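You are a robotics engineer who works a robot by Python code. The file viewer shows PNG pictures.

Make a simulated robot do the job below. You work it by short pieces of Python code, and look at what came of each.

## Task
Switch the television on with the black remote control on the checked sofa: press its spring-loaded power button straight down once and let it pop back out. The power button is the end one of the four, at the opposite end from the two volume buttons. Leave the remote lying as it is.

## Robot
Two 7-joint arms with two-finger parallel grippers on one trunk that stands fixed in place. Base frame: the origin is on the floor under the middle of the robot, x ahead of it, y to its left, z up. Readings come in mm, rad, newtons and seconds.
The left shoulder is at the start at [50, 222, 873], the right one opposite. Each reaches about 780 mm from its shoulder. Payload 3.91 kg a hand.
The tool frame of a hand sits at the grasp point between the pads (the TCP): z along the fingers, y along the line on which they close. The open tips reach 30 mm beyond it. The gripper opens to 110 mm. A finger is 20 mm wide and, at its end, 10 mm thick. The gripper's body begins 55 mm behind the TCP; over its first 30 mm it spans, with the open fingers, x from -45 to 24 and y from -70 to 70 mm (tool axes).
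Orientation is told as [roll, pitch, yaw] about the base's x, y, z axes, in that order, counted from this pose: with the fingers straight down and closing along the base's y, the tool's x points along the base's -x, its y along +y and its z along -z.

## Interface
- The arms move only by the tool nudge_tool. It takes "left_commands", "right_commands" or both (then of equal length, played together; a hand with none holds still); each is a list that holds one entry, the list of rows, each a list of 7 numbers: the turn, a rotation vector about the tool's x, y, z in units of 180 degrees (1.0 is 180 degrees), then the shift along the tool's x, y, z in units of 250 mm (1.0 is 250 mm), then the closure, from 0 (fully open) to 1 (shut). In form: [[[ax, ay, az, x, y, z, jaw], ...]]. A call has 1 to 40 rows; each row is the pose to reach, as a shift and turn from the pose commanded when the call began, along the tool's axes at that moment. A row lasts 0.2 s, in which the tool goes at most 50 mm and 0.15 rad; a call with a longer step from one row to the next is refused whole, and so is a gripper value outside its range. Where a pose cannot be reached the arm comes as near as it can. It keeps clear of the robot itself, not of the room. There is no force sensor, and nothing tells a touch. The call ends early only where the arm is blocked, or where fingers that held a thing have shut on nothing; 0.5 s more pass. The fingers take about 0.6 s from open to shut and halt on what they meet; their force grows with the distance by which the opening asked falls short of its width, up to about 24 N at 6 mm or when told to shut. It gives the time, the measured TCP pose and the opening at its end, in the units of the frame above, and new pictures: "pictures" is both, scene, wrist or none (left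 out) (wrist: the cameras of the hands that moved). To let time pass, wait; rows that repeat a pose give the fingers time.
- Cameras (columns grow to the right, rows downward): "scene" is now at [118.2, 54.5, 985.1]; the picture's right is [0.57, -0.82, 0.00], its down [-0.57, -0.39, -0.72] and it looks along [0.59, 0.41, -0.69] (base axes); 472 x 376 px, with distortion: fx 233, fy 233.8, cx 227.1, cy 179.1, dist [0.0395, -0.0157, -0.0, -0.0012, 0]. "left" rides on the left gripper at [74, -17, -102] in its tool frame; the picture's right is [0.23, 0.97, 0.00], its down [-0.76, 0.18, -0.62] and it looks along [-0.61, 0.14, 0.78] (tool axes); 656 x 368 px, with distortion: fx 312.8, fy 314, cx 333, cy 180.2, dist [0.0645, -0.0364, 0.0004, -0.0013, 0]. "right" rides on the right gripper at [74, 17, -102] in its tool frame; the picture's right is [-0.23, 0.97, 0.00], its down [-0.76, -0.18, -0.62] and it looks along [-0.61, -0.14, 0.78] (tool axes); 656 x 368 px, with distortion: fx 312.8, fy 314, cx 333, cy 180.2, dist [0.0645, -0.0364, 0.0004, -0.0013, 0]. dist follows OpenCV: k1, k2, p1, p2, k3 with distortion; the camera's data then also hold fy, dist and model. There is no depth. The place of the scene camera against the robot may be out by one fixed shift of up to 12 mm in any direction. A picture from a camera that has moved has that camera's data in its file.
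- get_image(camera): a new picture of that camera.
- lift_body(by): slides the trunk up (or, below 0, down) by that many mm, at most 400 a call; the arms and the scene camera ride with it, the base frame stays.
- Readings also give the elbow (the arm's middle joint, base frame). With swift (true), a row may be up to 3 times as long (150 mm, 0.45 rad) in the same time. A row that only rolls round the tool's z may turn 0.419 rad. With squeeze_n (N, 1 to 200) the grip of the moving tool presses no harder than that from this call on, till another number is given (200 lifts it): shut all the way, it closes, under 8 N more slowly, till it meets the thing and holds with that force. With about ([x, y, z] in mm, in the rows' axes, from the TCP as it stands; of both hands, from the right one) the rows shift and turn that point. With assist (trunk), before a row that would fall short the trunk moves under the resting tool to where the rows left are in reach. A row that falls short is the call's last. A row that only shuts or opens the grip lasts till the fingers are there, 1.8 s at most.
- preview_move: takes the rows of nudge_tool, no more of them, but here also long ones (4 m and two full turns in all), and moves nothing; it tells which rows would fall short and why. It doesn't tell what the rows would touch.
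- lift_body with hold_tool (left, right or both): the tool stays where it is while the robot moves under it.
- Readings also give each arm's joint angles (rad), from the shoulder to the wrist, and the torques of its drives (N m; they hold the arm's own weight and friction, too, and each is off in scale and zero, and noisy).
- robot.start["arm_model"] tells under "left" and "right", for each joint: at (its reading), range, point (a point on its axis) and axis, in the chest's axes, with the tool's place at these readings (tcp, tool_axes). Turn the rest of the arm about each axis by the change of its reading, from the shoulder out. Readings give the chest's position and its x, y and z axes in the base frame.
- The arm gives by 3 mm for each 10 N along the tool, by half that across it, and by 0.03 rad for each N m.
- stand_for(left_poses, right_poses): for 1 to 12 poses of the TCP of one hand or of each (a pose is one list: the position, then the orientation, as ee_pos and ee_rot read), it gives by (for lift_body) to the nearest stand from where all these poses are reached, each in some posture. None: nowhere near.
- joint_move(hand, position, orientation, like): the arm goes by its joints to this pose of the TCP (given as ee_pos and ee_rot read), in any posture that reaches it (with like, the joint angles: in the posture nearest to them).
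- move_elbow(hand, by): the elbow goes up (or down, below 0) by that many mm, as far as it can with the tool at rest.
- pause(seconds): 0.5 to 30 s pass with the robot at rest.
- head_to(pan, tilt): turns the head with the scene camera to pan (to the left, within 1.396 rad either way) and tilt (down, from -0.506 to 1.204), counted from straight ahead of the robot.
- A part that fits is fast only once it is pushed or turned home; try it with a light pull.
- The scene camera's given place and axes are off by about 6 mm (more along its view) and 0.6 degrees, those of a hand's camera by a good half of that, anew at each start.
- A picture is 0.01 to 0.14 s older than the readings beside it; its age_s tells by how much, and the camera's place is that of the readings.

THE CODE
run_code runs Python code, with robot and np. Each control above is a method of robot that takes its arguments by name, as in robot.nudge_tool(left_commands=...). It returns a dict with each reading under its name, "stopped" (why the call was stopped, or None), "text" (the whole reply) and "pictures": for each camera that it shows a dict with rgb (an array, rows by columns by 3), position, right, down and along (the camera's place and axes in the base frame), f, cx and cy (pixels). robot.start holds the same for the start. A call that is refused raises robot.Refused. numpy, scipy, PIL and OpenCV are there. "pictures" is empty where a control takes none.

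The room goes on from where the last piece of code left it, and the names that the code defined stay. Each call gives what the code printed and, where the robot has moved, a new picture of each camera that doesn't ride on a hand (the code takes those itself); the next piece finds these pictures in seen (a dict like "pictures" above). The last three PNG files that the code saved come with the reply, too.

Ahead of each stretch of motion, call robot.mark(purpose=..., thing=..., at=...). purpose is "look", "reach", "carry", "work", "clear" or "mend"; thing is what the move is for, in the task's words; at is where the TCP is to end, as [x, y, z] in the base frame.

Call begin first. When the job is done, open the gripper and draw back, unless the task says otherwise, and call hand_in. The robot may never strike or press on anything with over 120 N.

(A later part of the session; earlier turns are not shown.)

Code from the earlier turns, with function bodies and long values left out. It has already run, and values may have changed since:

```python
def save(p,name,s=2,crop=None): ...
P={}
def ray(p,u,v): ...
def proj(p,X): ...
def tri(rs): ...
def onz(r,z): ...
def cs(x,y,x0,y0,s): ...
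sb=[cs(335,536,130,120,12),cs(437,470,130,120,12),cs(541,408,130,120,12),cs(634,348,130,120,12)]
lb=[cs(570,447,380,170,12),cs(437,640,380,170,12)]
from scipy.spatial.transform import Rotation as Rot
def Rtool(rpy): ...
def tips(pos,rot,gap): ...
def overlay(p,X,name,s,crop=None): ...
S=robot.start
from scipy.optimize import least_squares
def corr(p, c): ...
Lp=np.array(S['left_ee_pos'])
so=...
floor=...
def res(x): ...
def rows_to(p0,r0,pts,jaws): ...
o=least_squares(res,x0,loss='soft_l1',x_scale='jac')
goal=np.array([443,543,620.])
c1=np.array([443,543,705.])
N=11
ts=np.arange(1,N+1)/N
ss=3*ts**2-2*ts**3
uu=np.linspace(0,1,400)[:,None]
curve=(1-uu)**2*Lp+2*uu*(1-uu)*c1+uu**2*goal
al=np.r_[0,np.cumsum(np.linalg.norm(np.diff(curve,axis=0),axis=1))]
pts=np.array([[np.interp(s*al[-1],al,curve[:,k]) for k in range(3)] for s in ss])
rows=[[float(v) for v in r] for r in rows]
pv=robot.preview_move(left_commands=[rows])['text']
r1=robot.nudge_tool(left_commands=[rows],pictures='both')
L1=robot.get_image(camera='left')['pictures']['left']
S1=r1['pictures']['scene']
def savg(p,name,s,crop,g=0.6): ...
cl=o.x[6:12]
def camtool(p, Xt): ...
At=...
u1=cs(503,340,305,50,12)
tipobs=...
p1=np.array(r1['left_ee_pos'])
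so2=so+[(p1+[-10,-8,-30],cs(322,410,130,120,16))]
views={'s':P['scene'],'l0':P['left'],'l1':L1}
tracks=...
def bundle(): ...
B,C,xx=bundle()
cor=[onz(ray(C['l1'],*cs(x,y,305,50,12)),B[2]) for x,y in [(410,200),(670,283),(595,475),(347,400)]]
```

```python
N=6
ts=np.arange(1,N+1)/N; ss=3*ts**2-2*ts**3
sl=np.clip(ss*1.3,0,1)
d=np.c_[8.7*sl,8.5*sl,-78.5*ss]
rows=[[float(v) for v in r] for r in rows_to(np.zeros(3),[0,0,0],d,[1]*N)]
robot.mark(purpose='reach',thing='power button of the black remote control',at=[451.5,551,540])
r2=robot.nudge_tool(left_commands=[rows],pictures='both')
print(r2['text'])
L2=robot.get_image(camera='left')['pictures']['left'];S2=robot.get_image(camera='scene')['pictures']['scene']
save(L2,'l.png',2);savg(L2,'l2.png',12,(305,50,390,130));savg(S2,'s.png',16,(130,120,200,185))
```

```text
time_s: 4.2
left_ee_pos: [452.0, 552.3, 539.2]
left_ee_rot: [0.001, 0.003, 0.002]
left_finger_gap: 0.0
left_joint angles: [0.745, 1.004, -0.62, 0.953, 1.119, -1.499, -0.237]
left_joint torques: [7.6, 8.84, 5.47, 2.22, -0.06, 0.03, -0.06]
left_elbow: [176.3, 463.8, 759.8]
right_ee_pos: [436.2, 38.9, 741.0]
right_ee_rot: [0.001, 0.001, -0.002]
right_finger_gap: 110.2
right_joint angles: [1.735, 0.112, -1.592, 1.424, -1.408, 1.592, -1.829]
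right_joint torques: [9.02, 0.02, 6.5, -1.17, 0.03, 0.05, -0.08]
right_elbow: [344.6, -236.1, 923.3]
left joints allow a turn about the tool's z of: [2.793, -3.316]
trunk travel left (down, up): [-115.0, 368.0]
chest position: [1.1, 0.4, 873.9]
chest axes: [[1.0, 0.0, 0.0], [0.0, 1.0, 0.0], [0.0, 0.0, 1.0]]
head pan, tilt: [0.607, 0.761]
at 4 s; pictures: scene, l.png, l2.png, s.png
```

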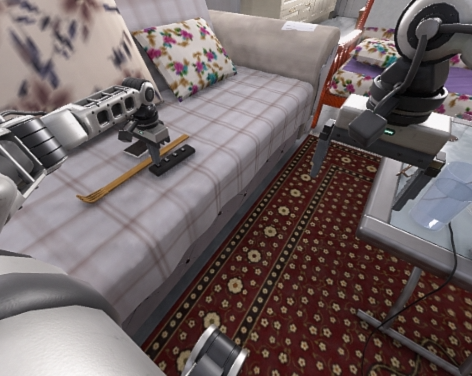

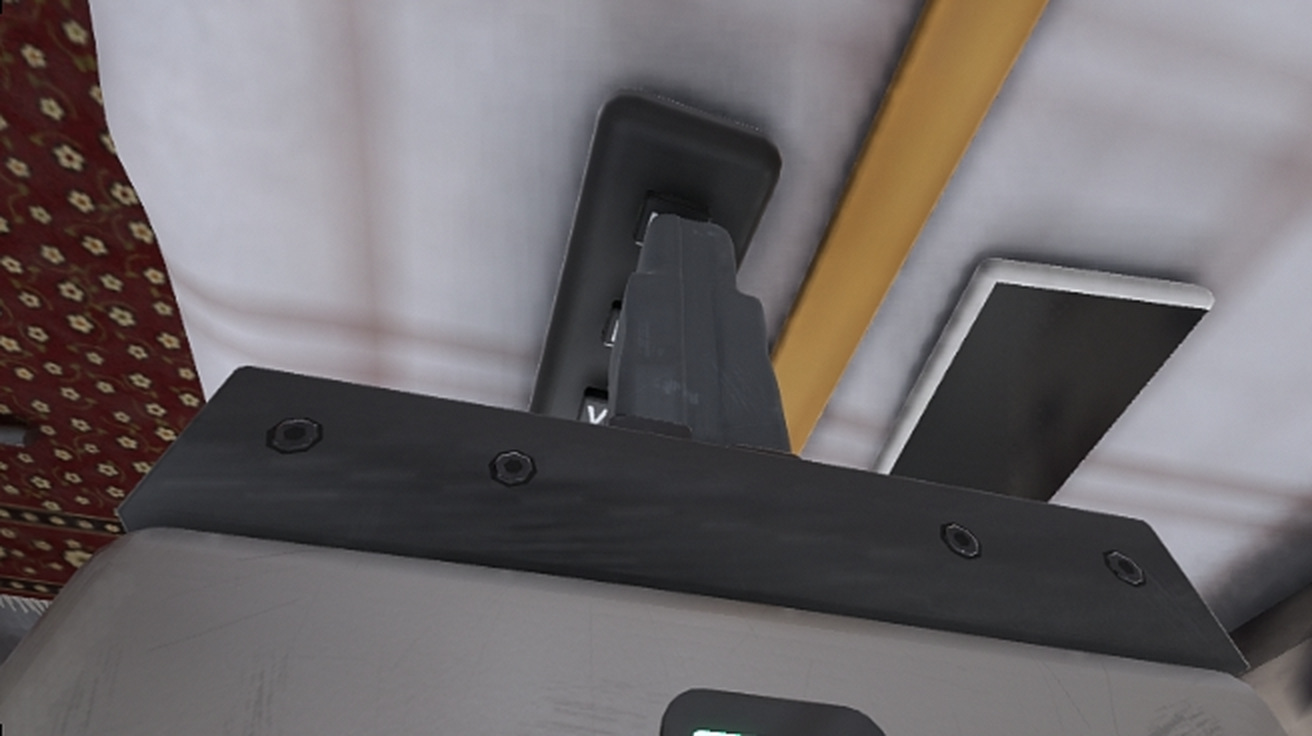

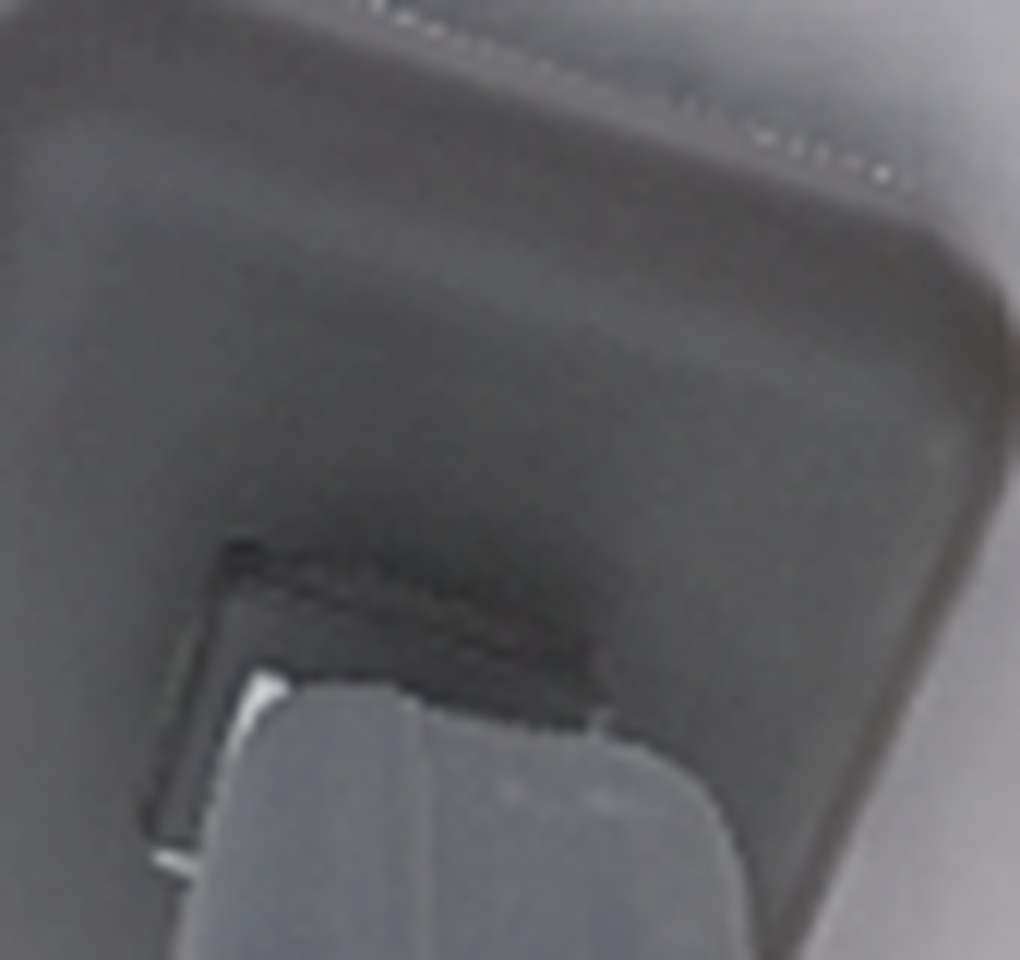

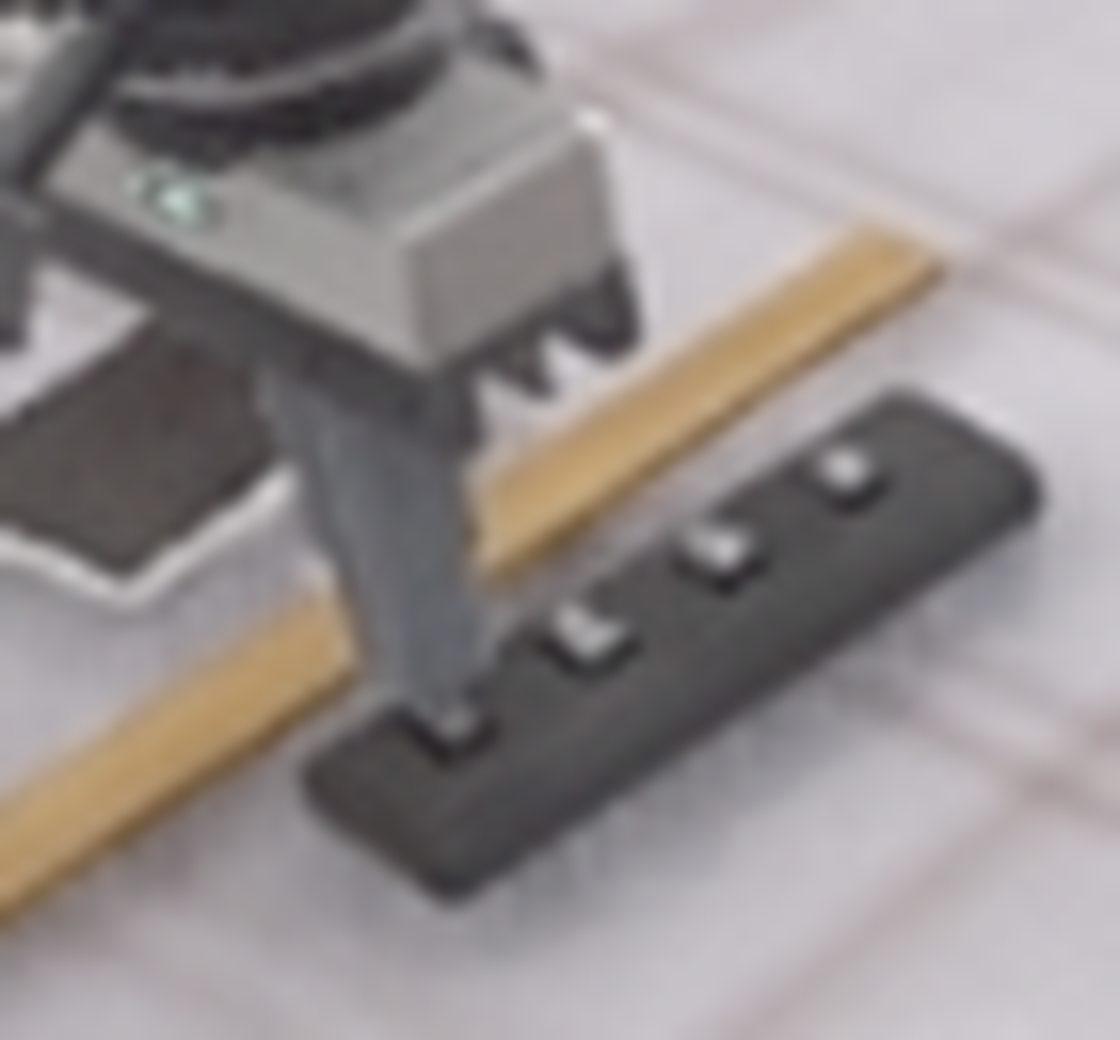

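```python
views['l2']=L2
h=lambda x,y: cs(x,y,305,50,12)
tracks=[{'s':sb[0],'l0':lb[0],'l1':u1},
 {'l1':h(347,400),'l2':h(153,855)},{'l1':h(410,200),'l2':h(228,585)},{'l1':h(670,283),'l2':h(608,700)},{'l1':h(422,252),'l2':h(257,670)},{'l1':h(403,167),'l2':h(225,540)},
 {'s':cs(345,697,80,40,6),'l1':cs(931,203,0,0,2),'l2':cs(997,282,0,0,2)},{'s':cs(263,665,80,40,6),'l1':cs(1088,224,0,0,2),'l2':cs(1209,309,0,0,2)},{'s':cs(512,578,80,40,6),'l1':cs(826,442,0,0,2)}]+[{'s':a,'l0':b} for a,b in floor]
B,C,xx=bundle()
print(B, camtool(L2,[0,0,30]))
```

```text
[-4.1449  6.0324  5.7876 -0.0143  0.0058  0.0009 -3.9264  2.5256 -2.8614 -0.0021  0.0026 -0.0045]
[[450.5 550.6 496.1]
 [455.9 542.2 497.1]
 [444.  543.  495. ]
 [444.9 559.7 495.9]
 [445.5 544.5 499.3]
 [442.8 542.5 493.5]
 [451.6 650.6 483.4]
 [445.8 717.5 483.2]
 [589.7 662.5 483.8]
 [450.1 245.    3.8]
 [604.5 245.5   3.5]
 [759.6 246.    2.4]
 [913.1 246.3   2.5]]
[1.5529 1.0049 3.3341]
[-0.5  0.8  0.7 -1.8  0.7  0.1 -1.3  0.8 -1.  -0.4  0.5 -0.9  0.4  0.2 -0.1 -0.3  0.5  0.  -0.3 -0.8 -0.2  0.5 -0.1 -0.3  0.1  0.6  0.2 -0.3 -0.1
  0.1 -0.3  0.4  0.6 -0.1 -1.1  0.3 -0.2 -0.4  0.3  0.  -0.4 -0.2  0.5 -0.1 -0.2 -0.9 -0.5 -0.  -0.4 -0.2 -0.6  0.8  3.1  0.4  0.4  0.7  0.6  0.2
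 -0.2  0.   0.   0.  -0.  -0.  -0.5 -0.2  0.3  0.1  0.1  0.  -0.1 -0.   0.4  0.2 -0.3 -0.1 -0.1 -0.   0.   0.   0.7  0.6 -0.2 -0.2  0.3  0.2 -0.8
 -0.8  0.2 -0.2 -0.3  0.1  0.2 -0.5  0.  -0.1  0.3 -0.2  0.2 -0.2  0.1  0.1  0.1  0.  -0.3  0.2 -0.1  0.2 -0.2  0.2 -0.1  0.2  0.1  0.1 -0.1 -0.1]
[450.5197 550.6402 496.1062] [449.9351 552.7557 508.8604]
at 4 s; pictures: none, as the robot has not moved
```

```python
d=np.array([[0,-.5,-4],[0,-1,-9],[0,-1,-13],[0,-1,-16],[0,-1,-19],[0,-1,-21]])
rows=[[float(v) for v in r] for r in rows_to(np.zeros(3),[0,0,0],d,[1]*len(d))]
robot.mark(purpose='work',thing='power button of the black remote control',at=[451.5,550.5,519])
r3=robot.nudge_tool(left_commands=[rows],pictures='both')
print(r3['text'])
L3=r3['pictures']['left'];S3=r3['pictures']['scene']
save(L3,'l.png',2);savg(L3,'l2.png',12,(305,60,390,140));savg(S3,'s.png',16,(130,120,200,185))
```

```text
time_s: 5.6
left_ee_pos: [451.5, 550.3, 525.9]
left_ee_rot: [0.004, -0.003, -0.001]
left_finger_gap: 0.0
left_joint angles: [0.731, 0.984, -0.62, 0.927, 1.112, -1.468, -0.246]
left_joint torques: [3.56, 5.11, 2.15, 0.3, -0.16, 0.65, -0.07]
left_elbow: [176.7, 463.5, 751.5]
right_ee_pos: [436.1, 37.4, 740.8]
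right_ee_rot: [0.003, -0.001, -0.002]
right_finger_gap: 110.2
right_joint angles: [1.735, 0.112, -1.592, 1.426, -1.408, 1.592, -1.829]
right_joint torques: [8.7, -0.04, 6.7, -1.12, -0.01, 0.04, -0.08]
right_elbow: [344.6, -236.1, 923.3]
left joints allow a turn about the tool's z of: [2.793, -3.316]
trunk travel left (down, up): [-115.0, 368.0]
chest position: [0.1, -0.2, 872.4]
chest axes: [[1.0, 0.0, 0.0012], [0.0, 1.0, 0.0013], [-0.0012, -0.0013, 1.0]]
head pan, tilt: [0.607, 0.761]
at 6 s; pictures: scene, l.png, l2.png, s.png
```

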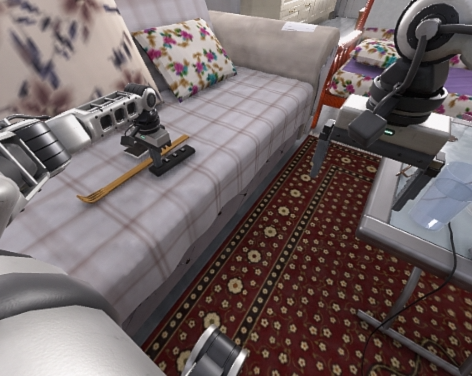

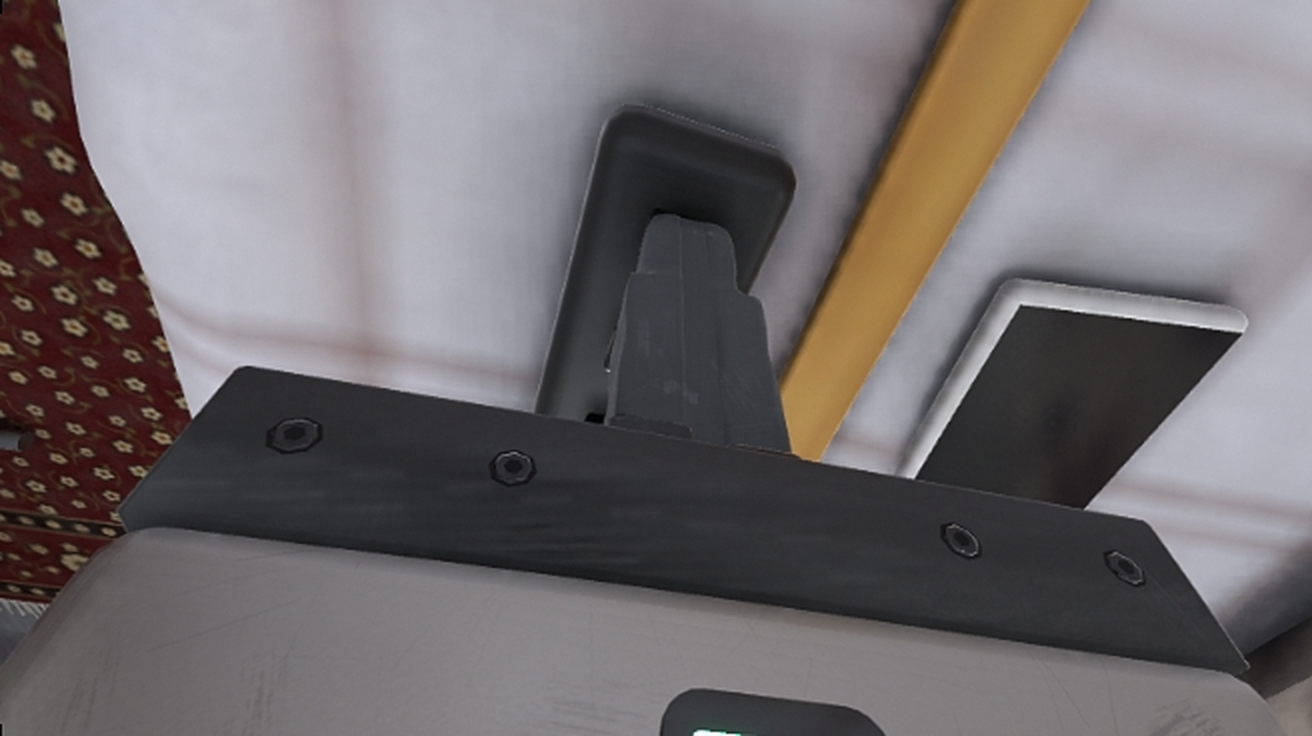

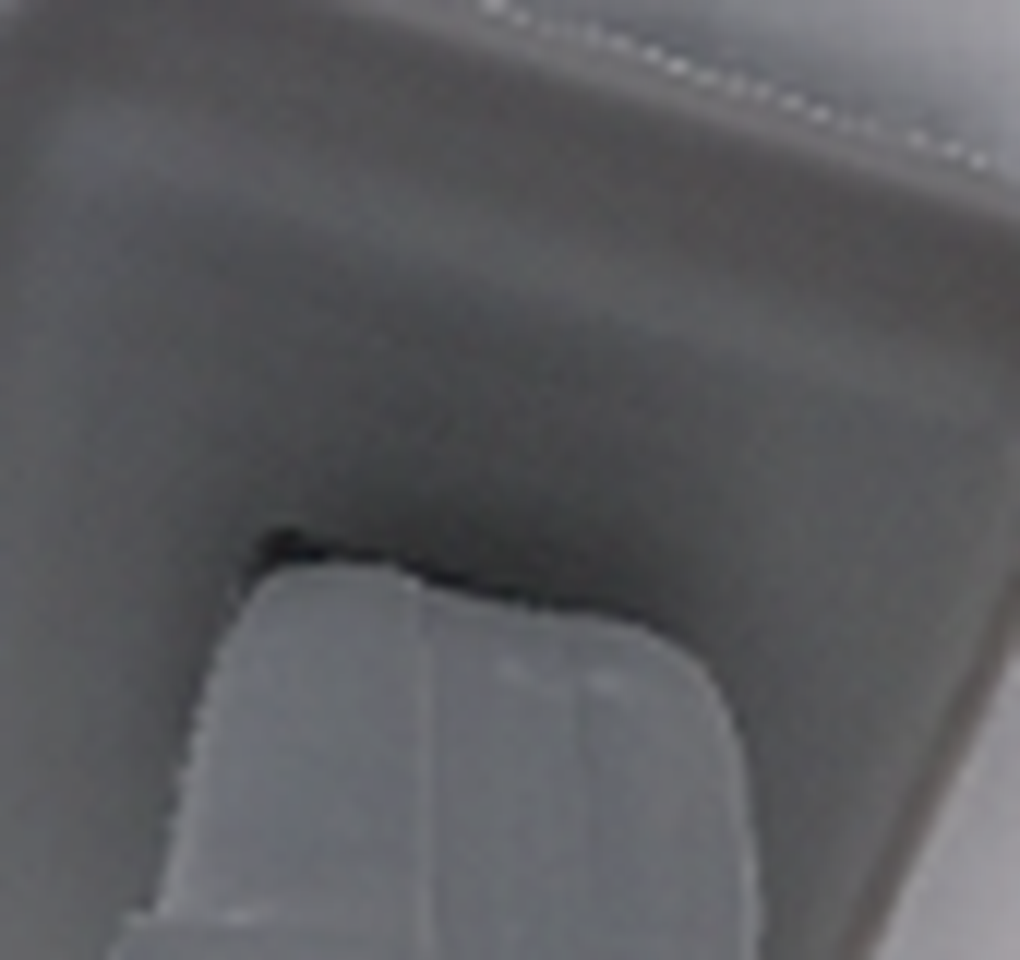

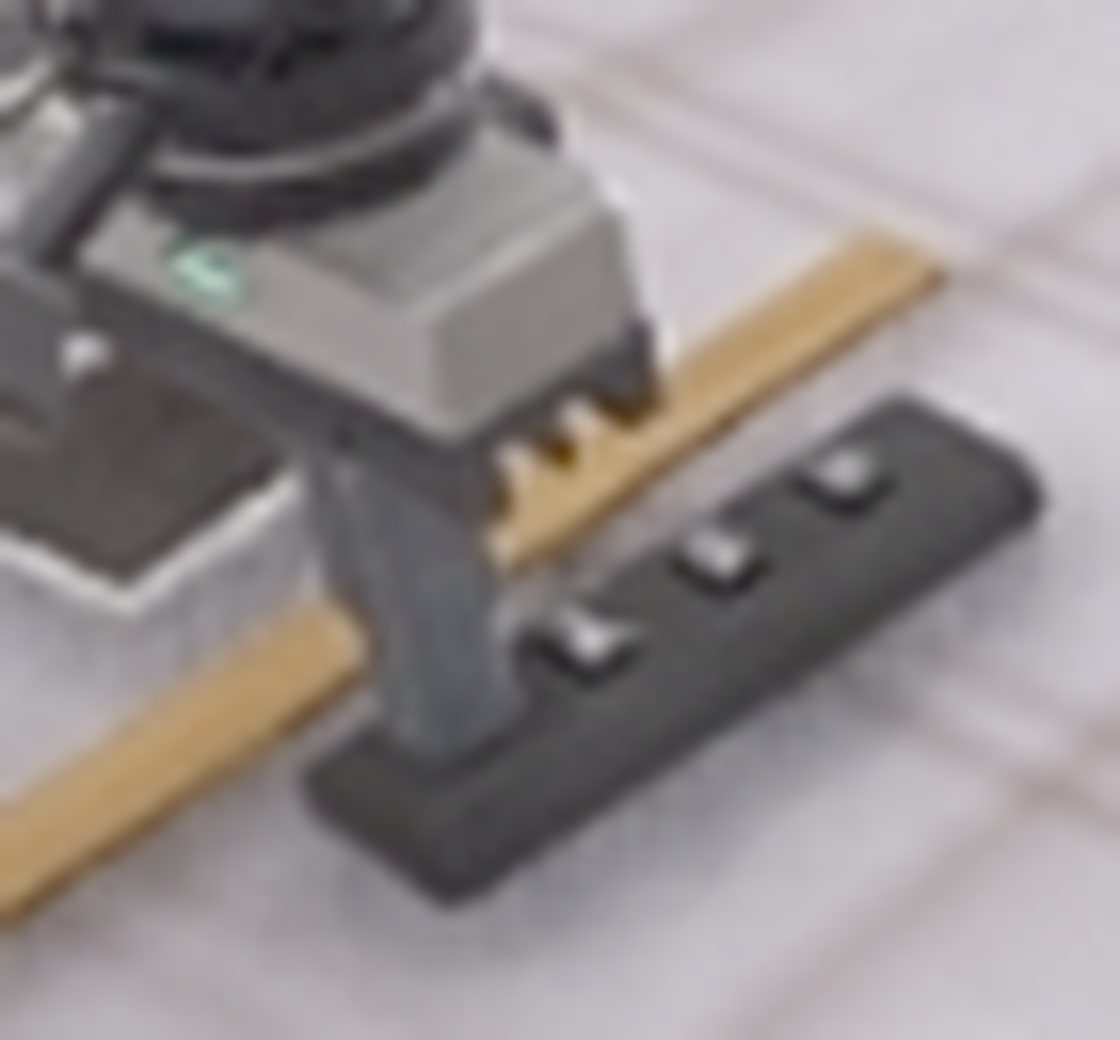

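```python
m=S['arm_model']['left']
def fk(q):
    pts=np.array(m['point'],float);ax=np.array(m['axis'],float);tcp=np.array(m['tcp'],float)
    for i in range(7):
        R=Rot.from_rotvec(ax[i]/np.linalg.norm(ax[i])*(q[i]-m['at'][i])).as_matrix()
        tcp=pts[i]+R@(tcp-pts[i]);pts[i+1:]=pts[i]+(pts[i+1:]-pts[i])@R.T;ax[i+1:]=ax[i+1:]@R.T
    return tcp,pts,ax
t,pp,ax=fk(r3['left_joint angles']);print(t,fk(r2['left_joint angles'])[0],fk(r1['left_joint angles'])[0])
J=np.cross(ax,(t+[0,0,-30]-pp))/1000
dt=np.array(r3['left_joint torques'])-r2['left_joint torques']
F=np.linalg.lstsq(J,dt,rcond=None)[0];print('F',F,J@F,dt)
# tip end against the other buttons in the scene picture
c3=corr(S3,xx[:6])
savg(S3,'s.png',32,(148,150,176,178),0.45);savg(S1,'s1.png',32,(148,150,176,178),0.45)
savg(L3,'l2.png',8,(270,90,390,220),0.45)
l3=corr(L3,xx[6:12])
print(camtool(L3,[0,0,30]))
print(tri([ray(C['l1'],*h(403,167)),ray(C['l2'],*h(225,540)),ray(l3,*cs(268,527,305,60,12))]))
```

```text
[ 451.5839  551.0013 -346.9004] [ 451.1006  552.5375 -333.1884] [ 442.7744  542.0428 -254.1573]
F [  3.4231   1.3948 -14.8276] [-4.6643 -3.6157 -2.5095 -1.5179 -0.1107  0.8     0.0001] [-4.04 -3.73 -3.32 -1.92 -0.1   0.62 -0.01]
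[451.5042 549.9364 496.9397]
(array([443.0669, 542.1574, 492.6394]), [0.46, 0.37, 0.82])
at 6 s; pictures: s.png, s1.png, l2.png
```

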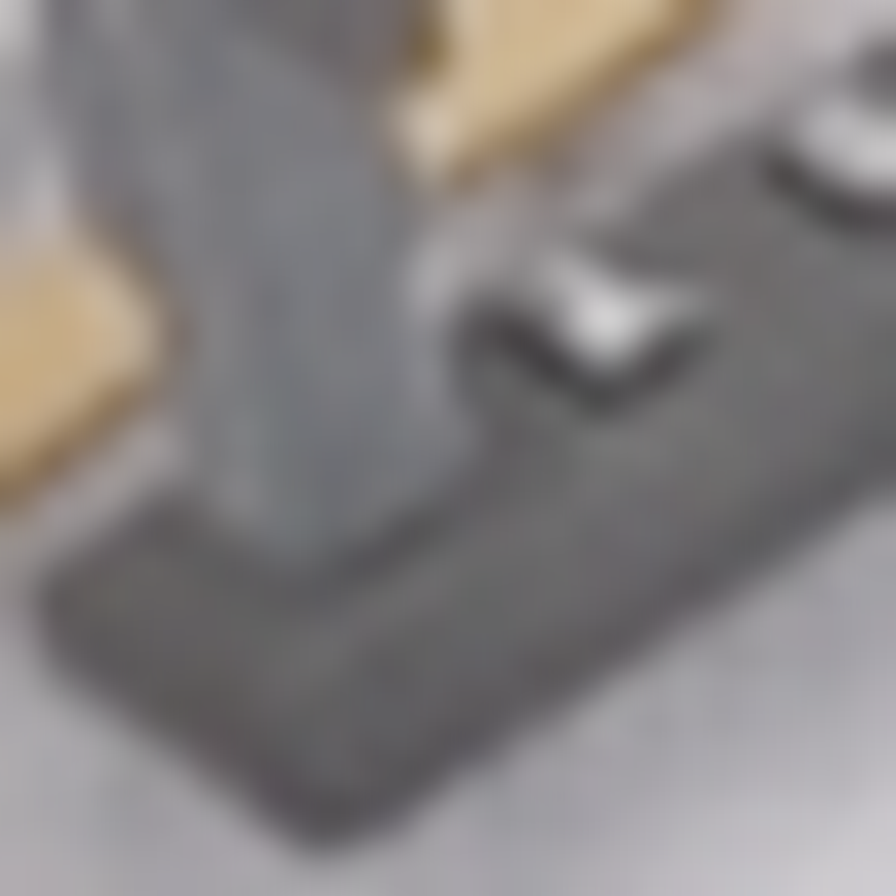

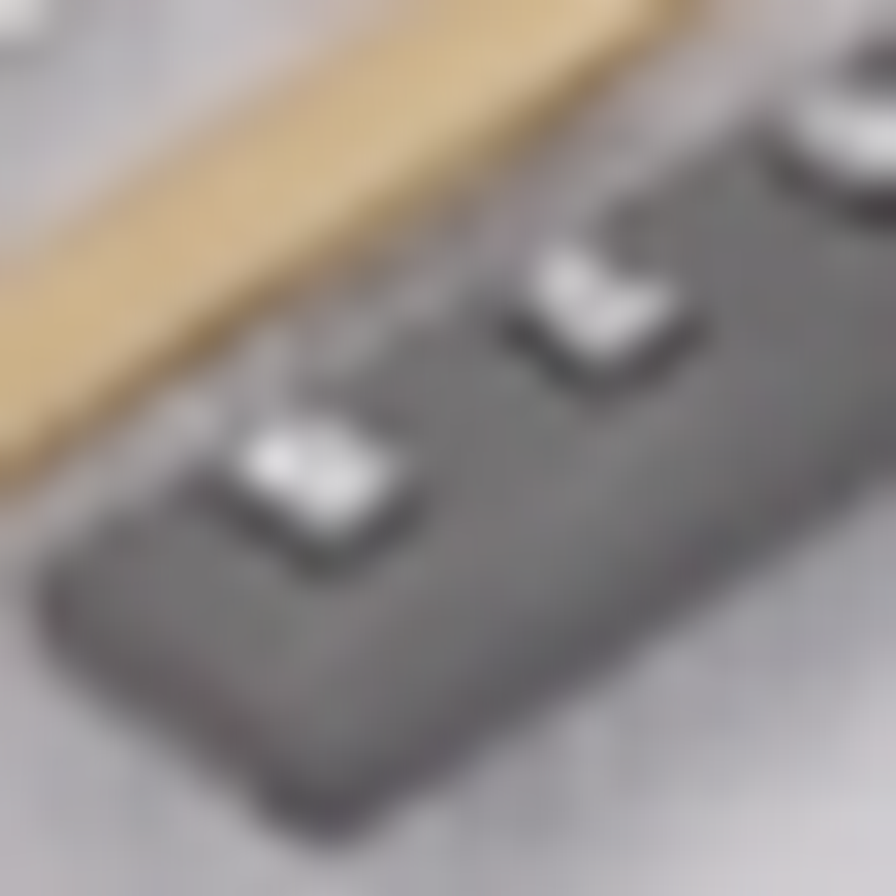

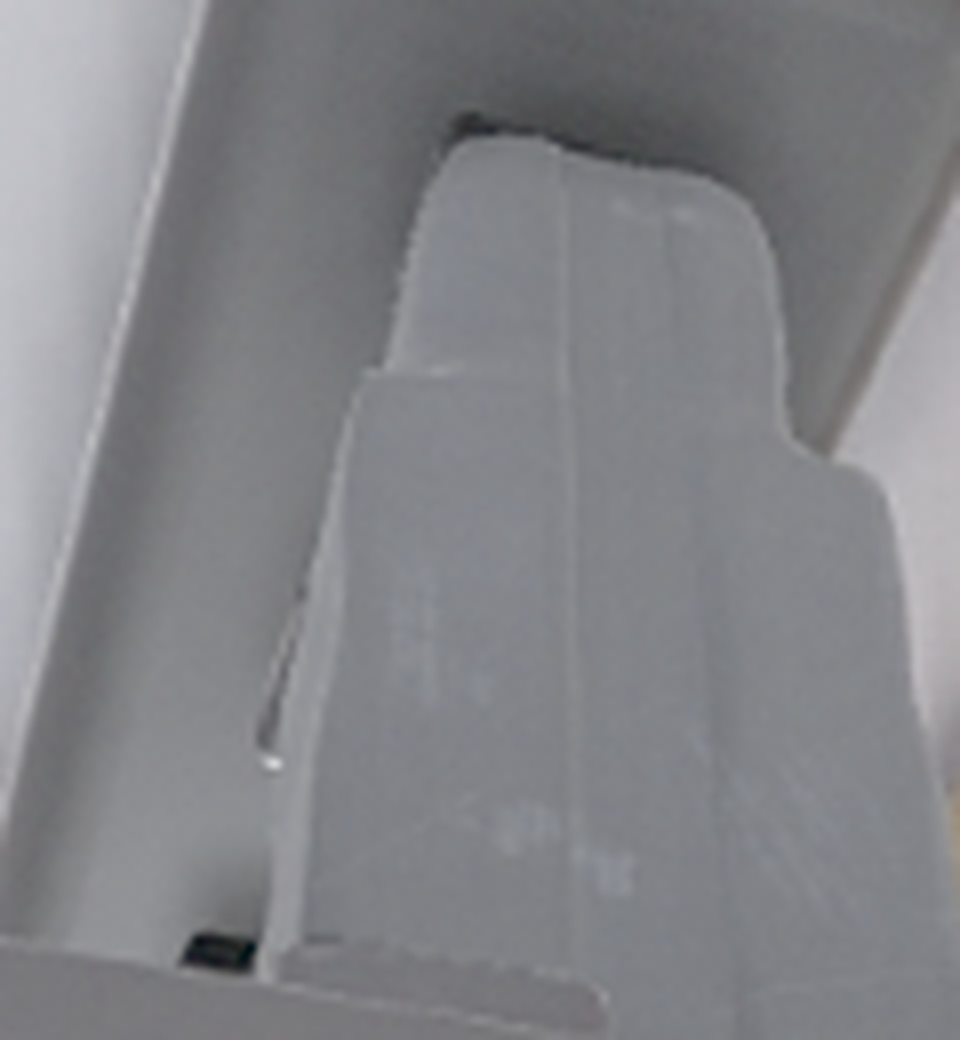

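```python
d=np.array([[0,0,6],[0,0,18],[0,0,38],[-2,-2,64],[-7,-7,90],[-14,-14,112],[-20,-20,126],[-22,-22,131]])
jaws=[1,1,1,.75,.5,.25,0,0]
rows=[[float(v) for v in r] for r in rows_to(np.zeros(3),[0,0,0],d,jaws)]
robot.mark(purpose='clear',thing='power button of the black remote control',at=[429.5,528.5,650])
r4=robot.nudge_tool(left_commands=[rows],pictures='both')
print(r4['text'])
L4=robot.get_image(camera='left')['pictures']['left'];S4=robot.get_image(camera='scene')['pictures']['scene']
overlay(corr(L4,xx[6:12]),[B],'l.png',2);savg(L4,'l2.png',6,(290,30,430,220));savg(S4,'s.png',16,(130,120,200,185))
```

```text
time_s: 7.5
left_ee_pos: [429.5, 530.1, 650.3]
left_ee_rot: [0.001, 0.005, 0.002]
left_finger_gap: 109.9
left_joint angles: [0.787, 1.192, -0.571, 1.302, 1.244, -1.738, -0.054]
left_joint torques: [6.51, 8.28, 6.77, 1.41, 0.07, -0.07, -0.14]
left_elbow: [145.4, 493.8, 800.8]
right_ee_pos: [435.6, 37.9, 741.1]
right_ee_rot: [0.001, 0.001, -0.002]
right_finger_gap: 110.2
right_joint angles: [1.737, 0.112, -1.592, 1.424, -1.408, 1.592, -1.829]
right_joint torques: [9.13, -0.07, 6.51, -1.33, -0.02, 0.05, -0.06]
right_elbow: [344.6, -236.1, 923.3]
left joints allow a turn about the tool's z of: [2.967, -3.142]
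trunk travel left (down, up): [-115.0, 368.0]
chest position: [-0.1, 0.2, 872.2]
chest axes: [[1.0, 0.0, 0.0001], [0.0, 1.0, 0.0001], [-0.0001, -0.0001, 1.0]]
head pan, tilt: [0.607, 0.761]
at 8 s; pictures: scene, l.png, l2.png, s.png
```

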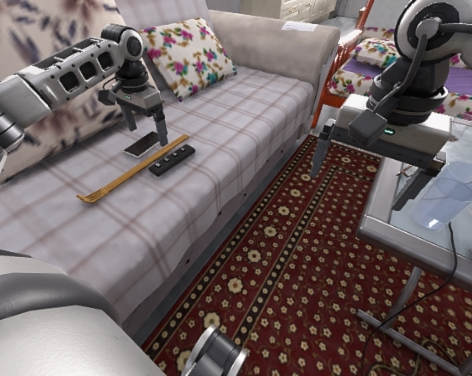

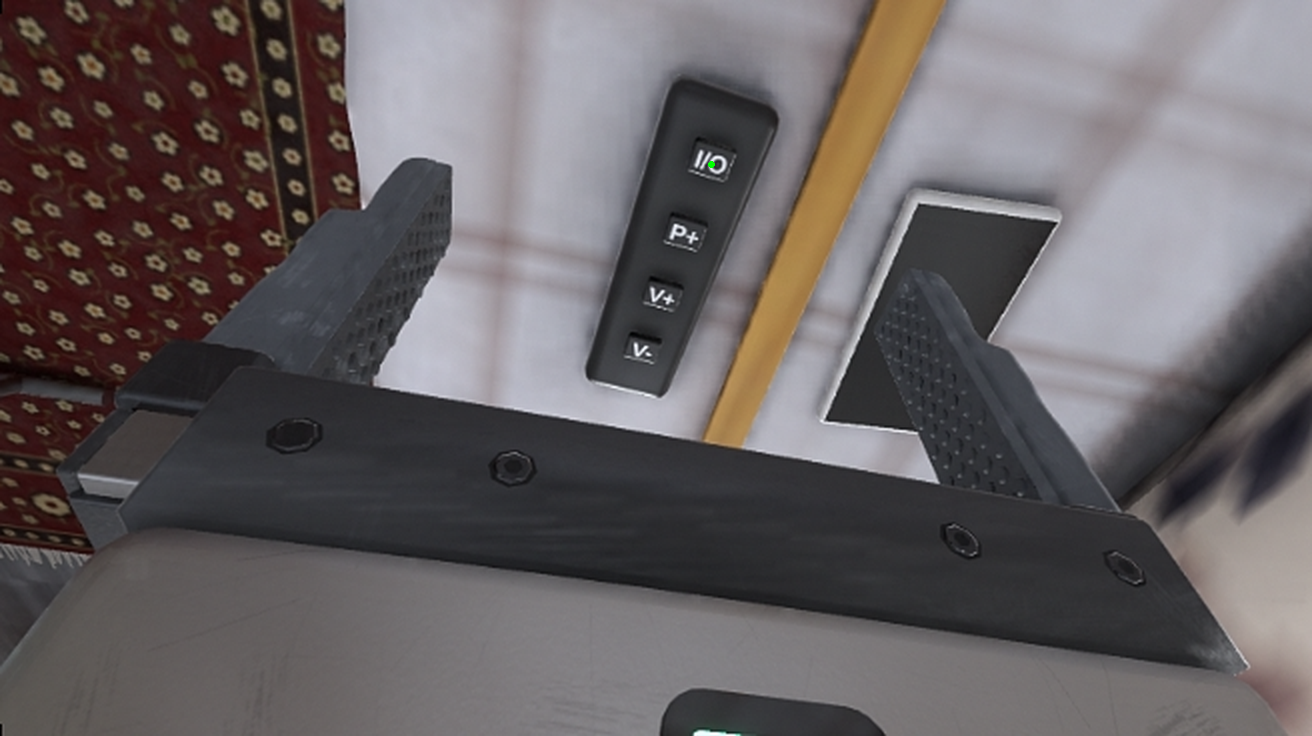

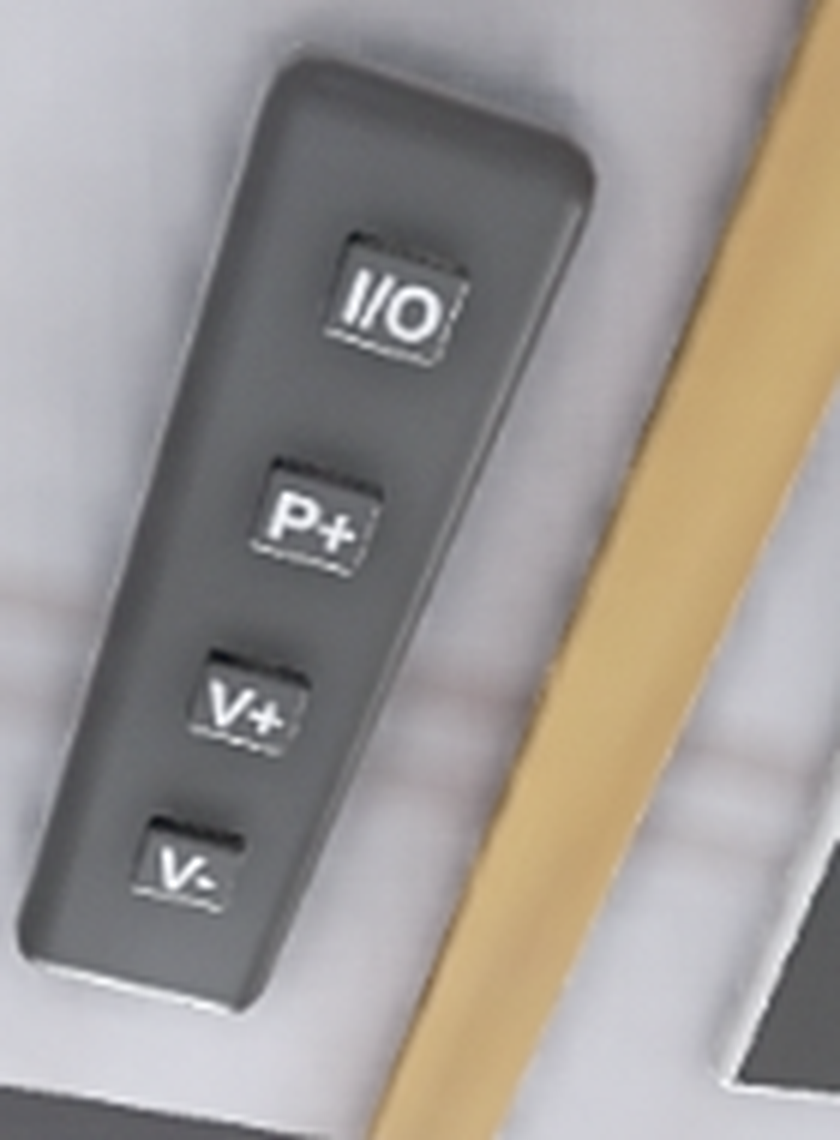

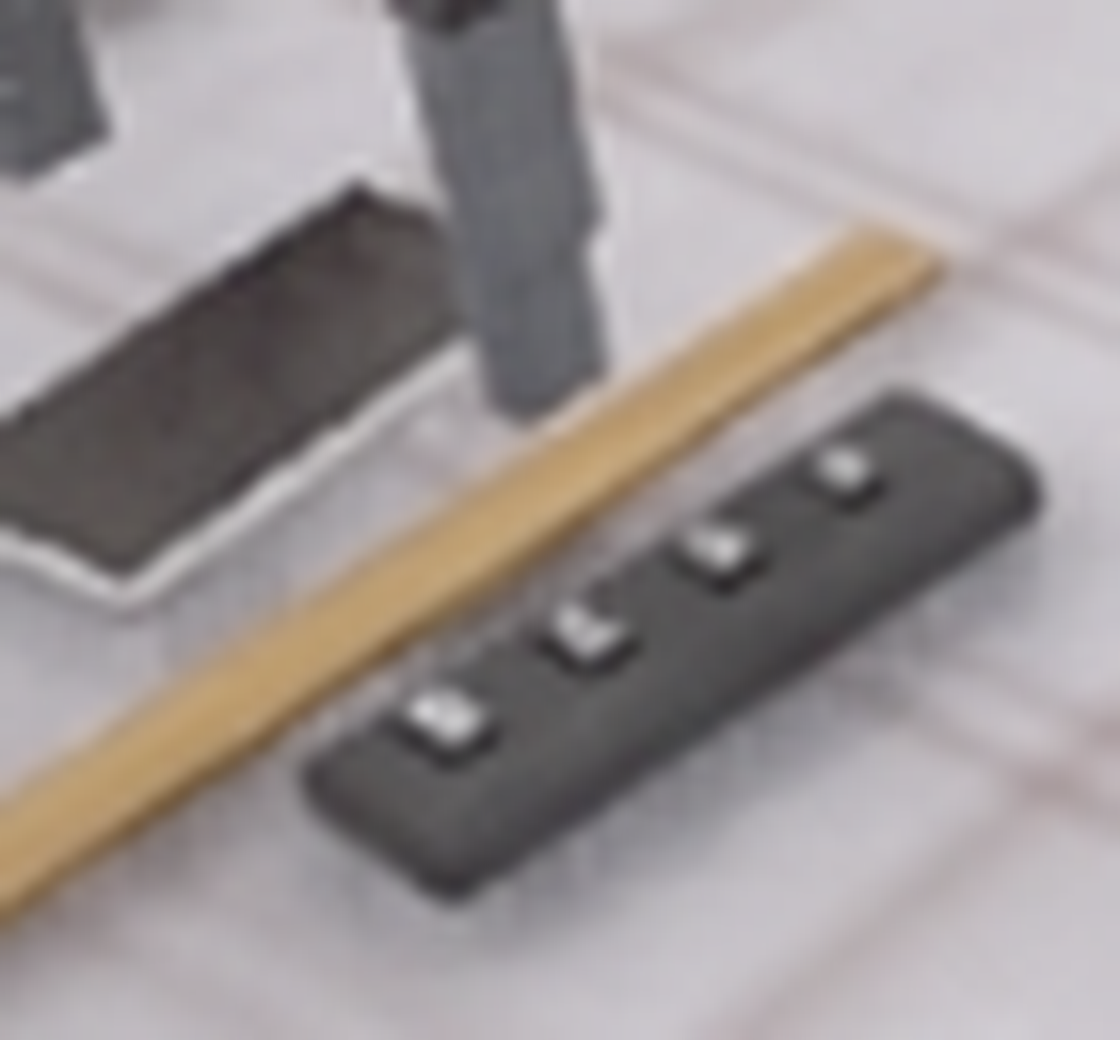

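Request:
hand_in()

```text
Handed in.
```

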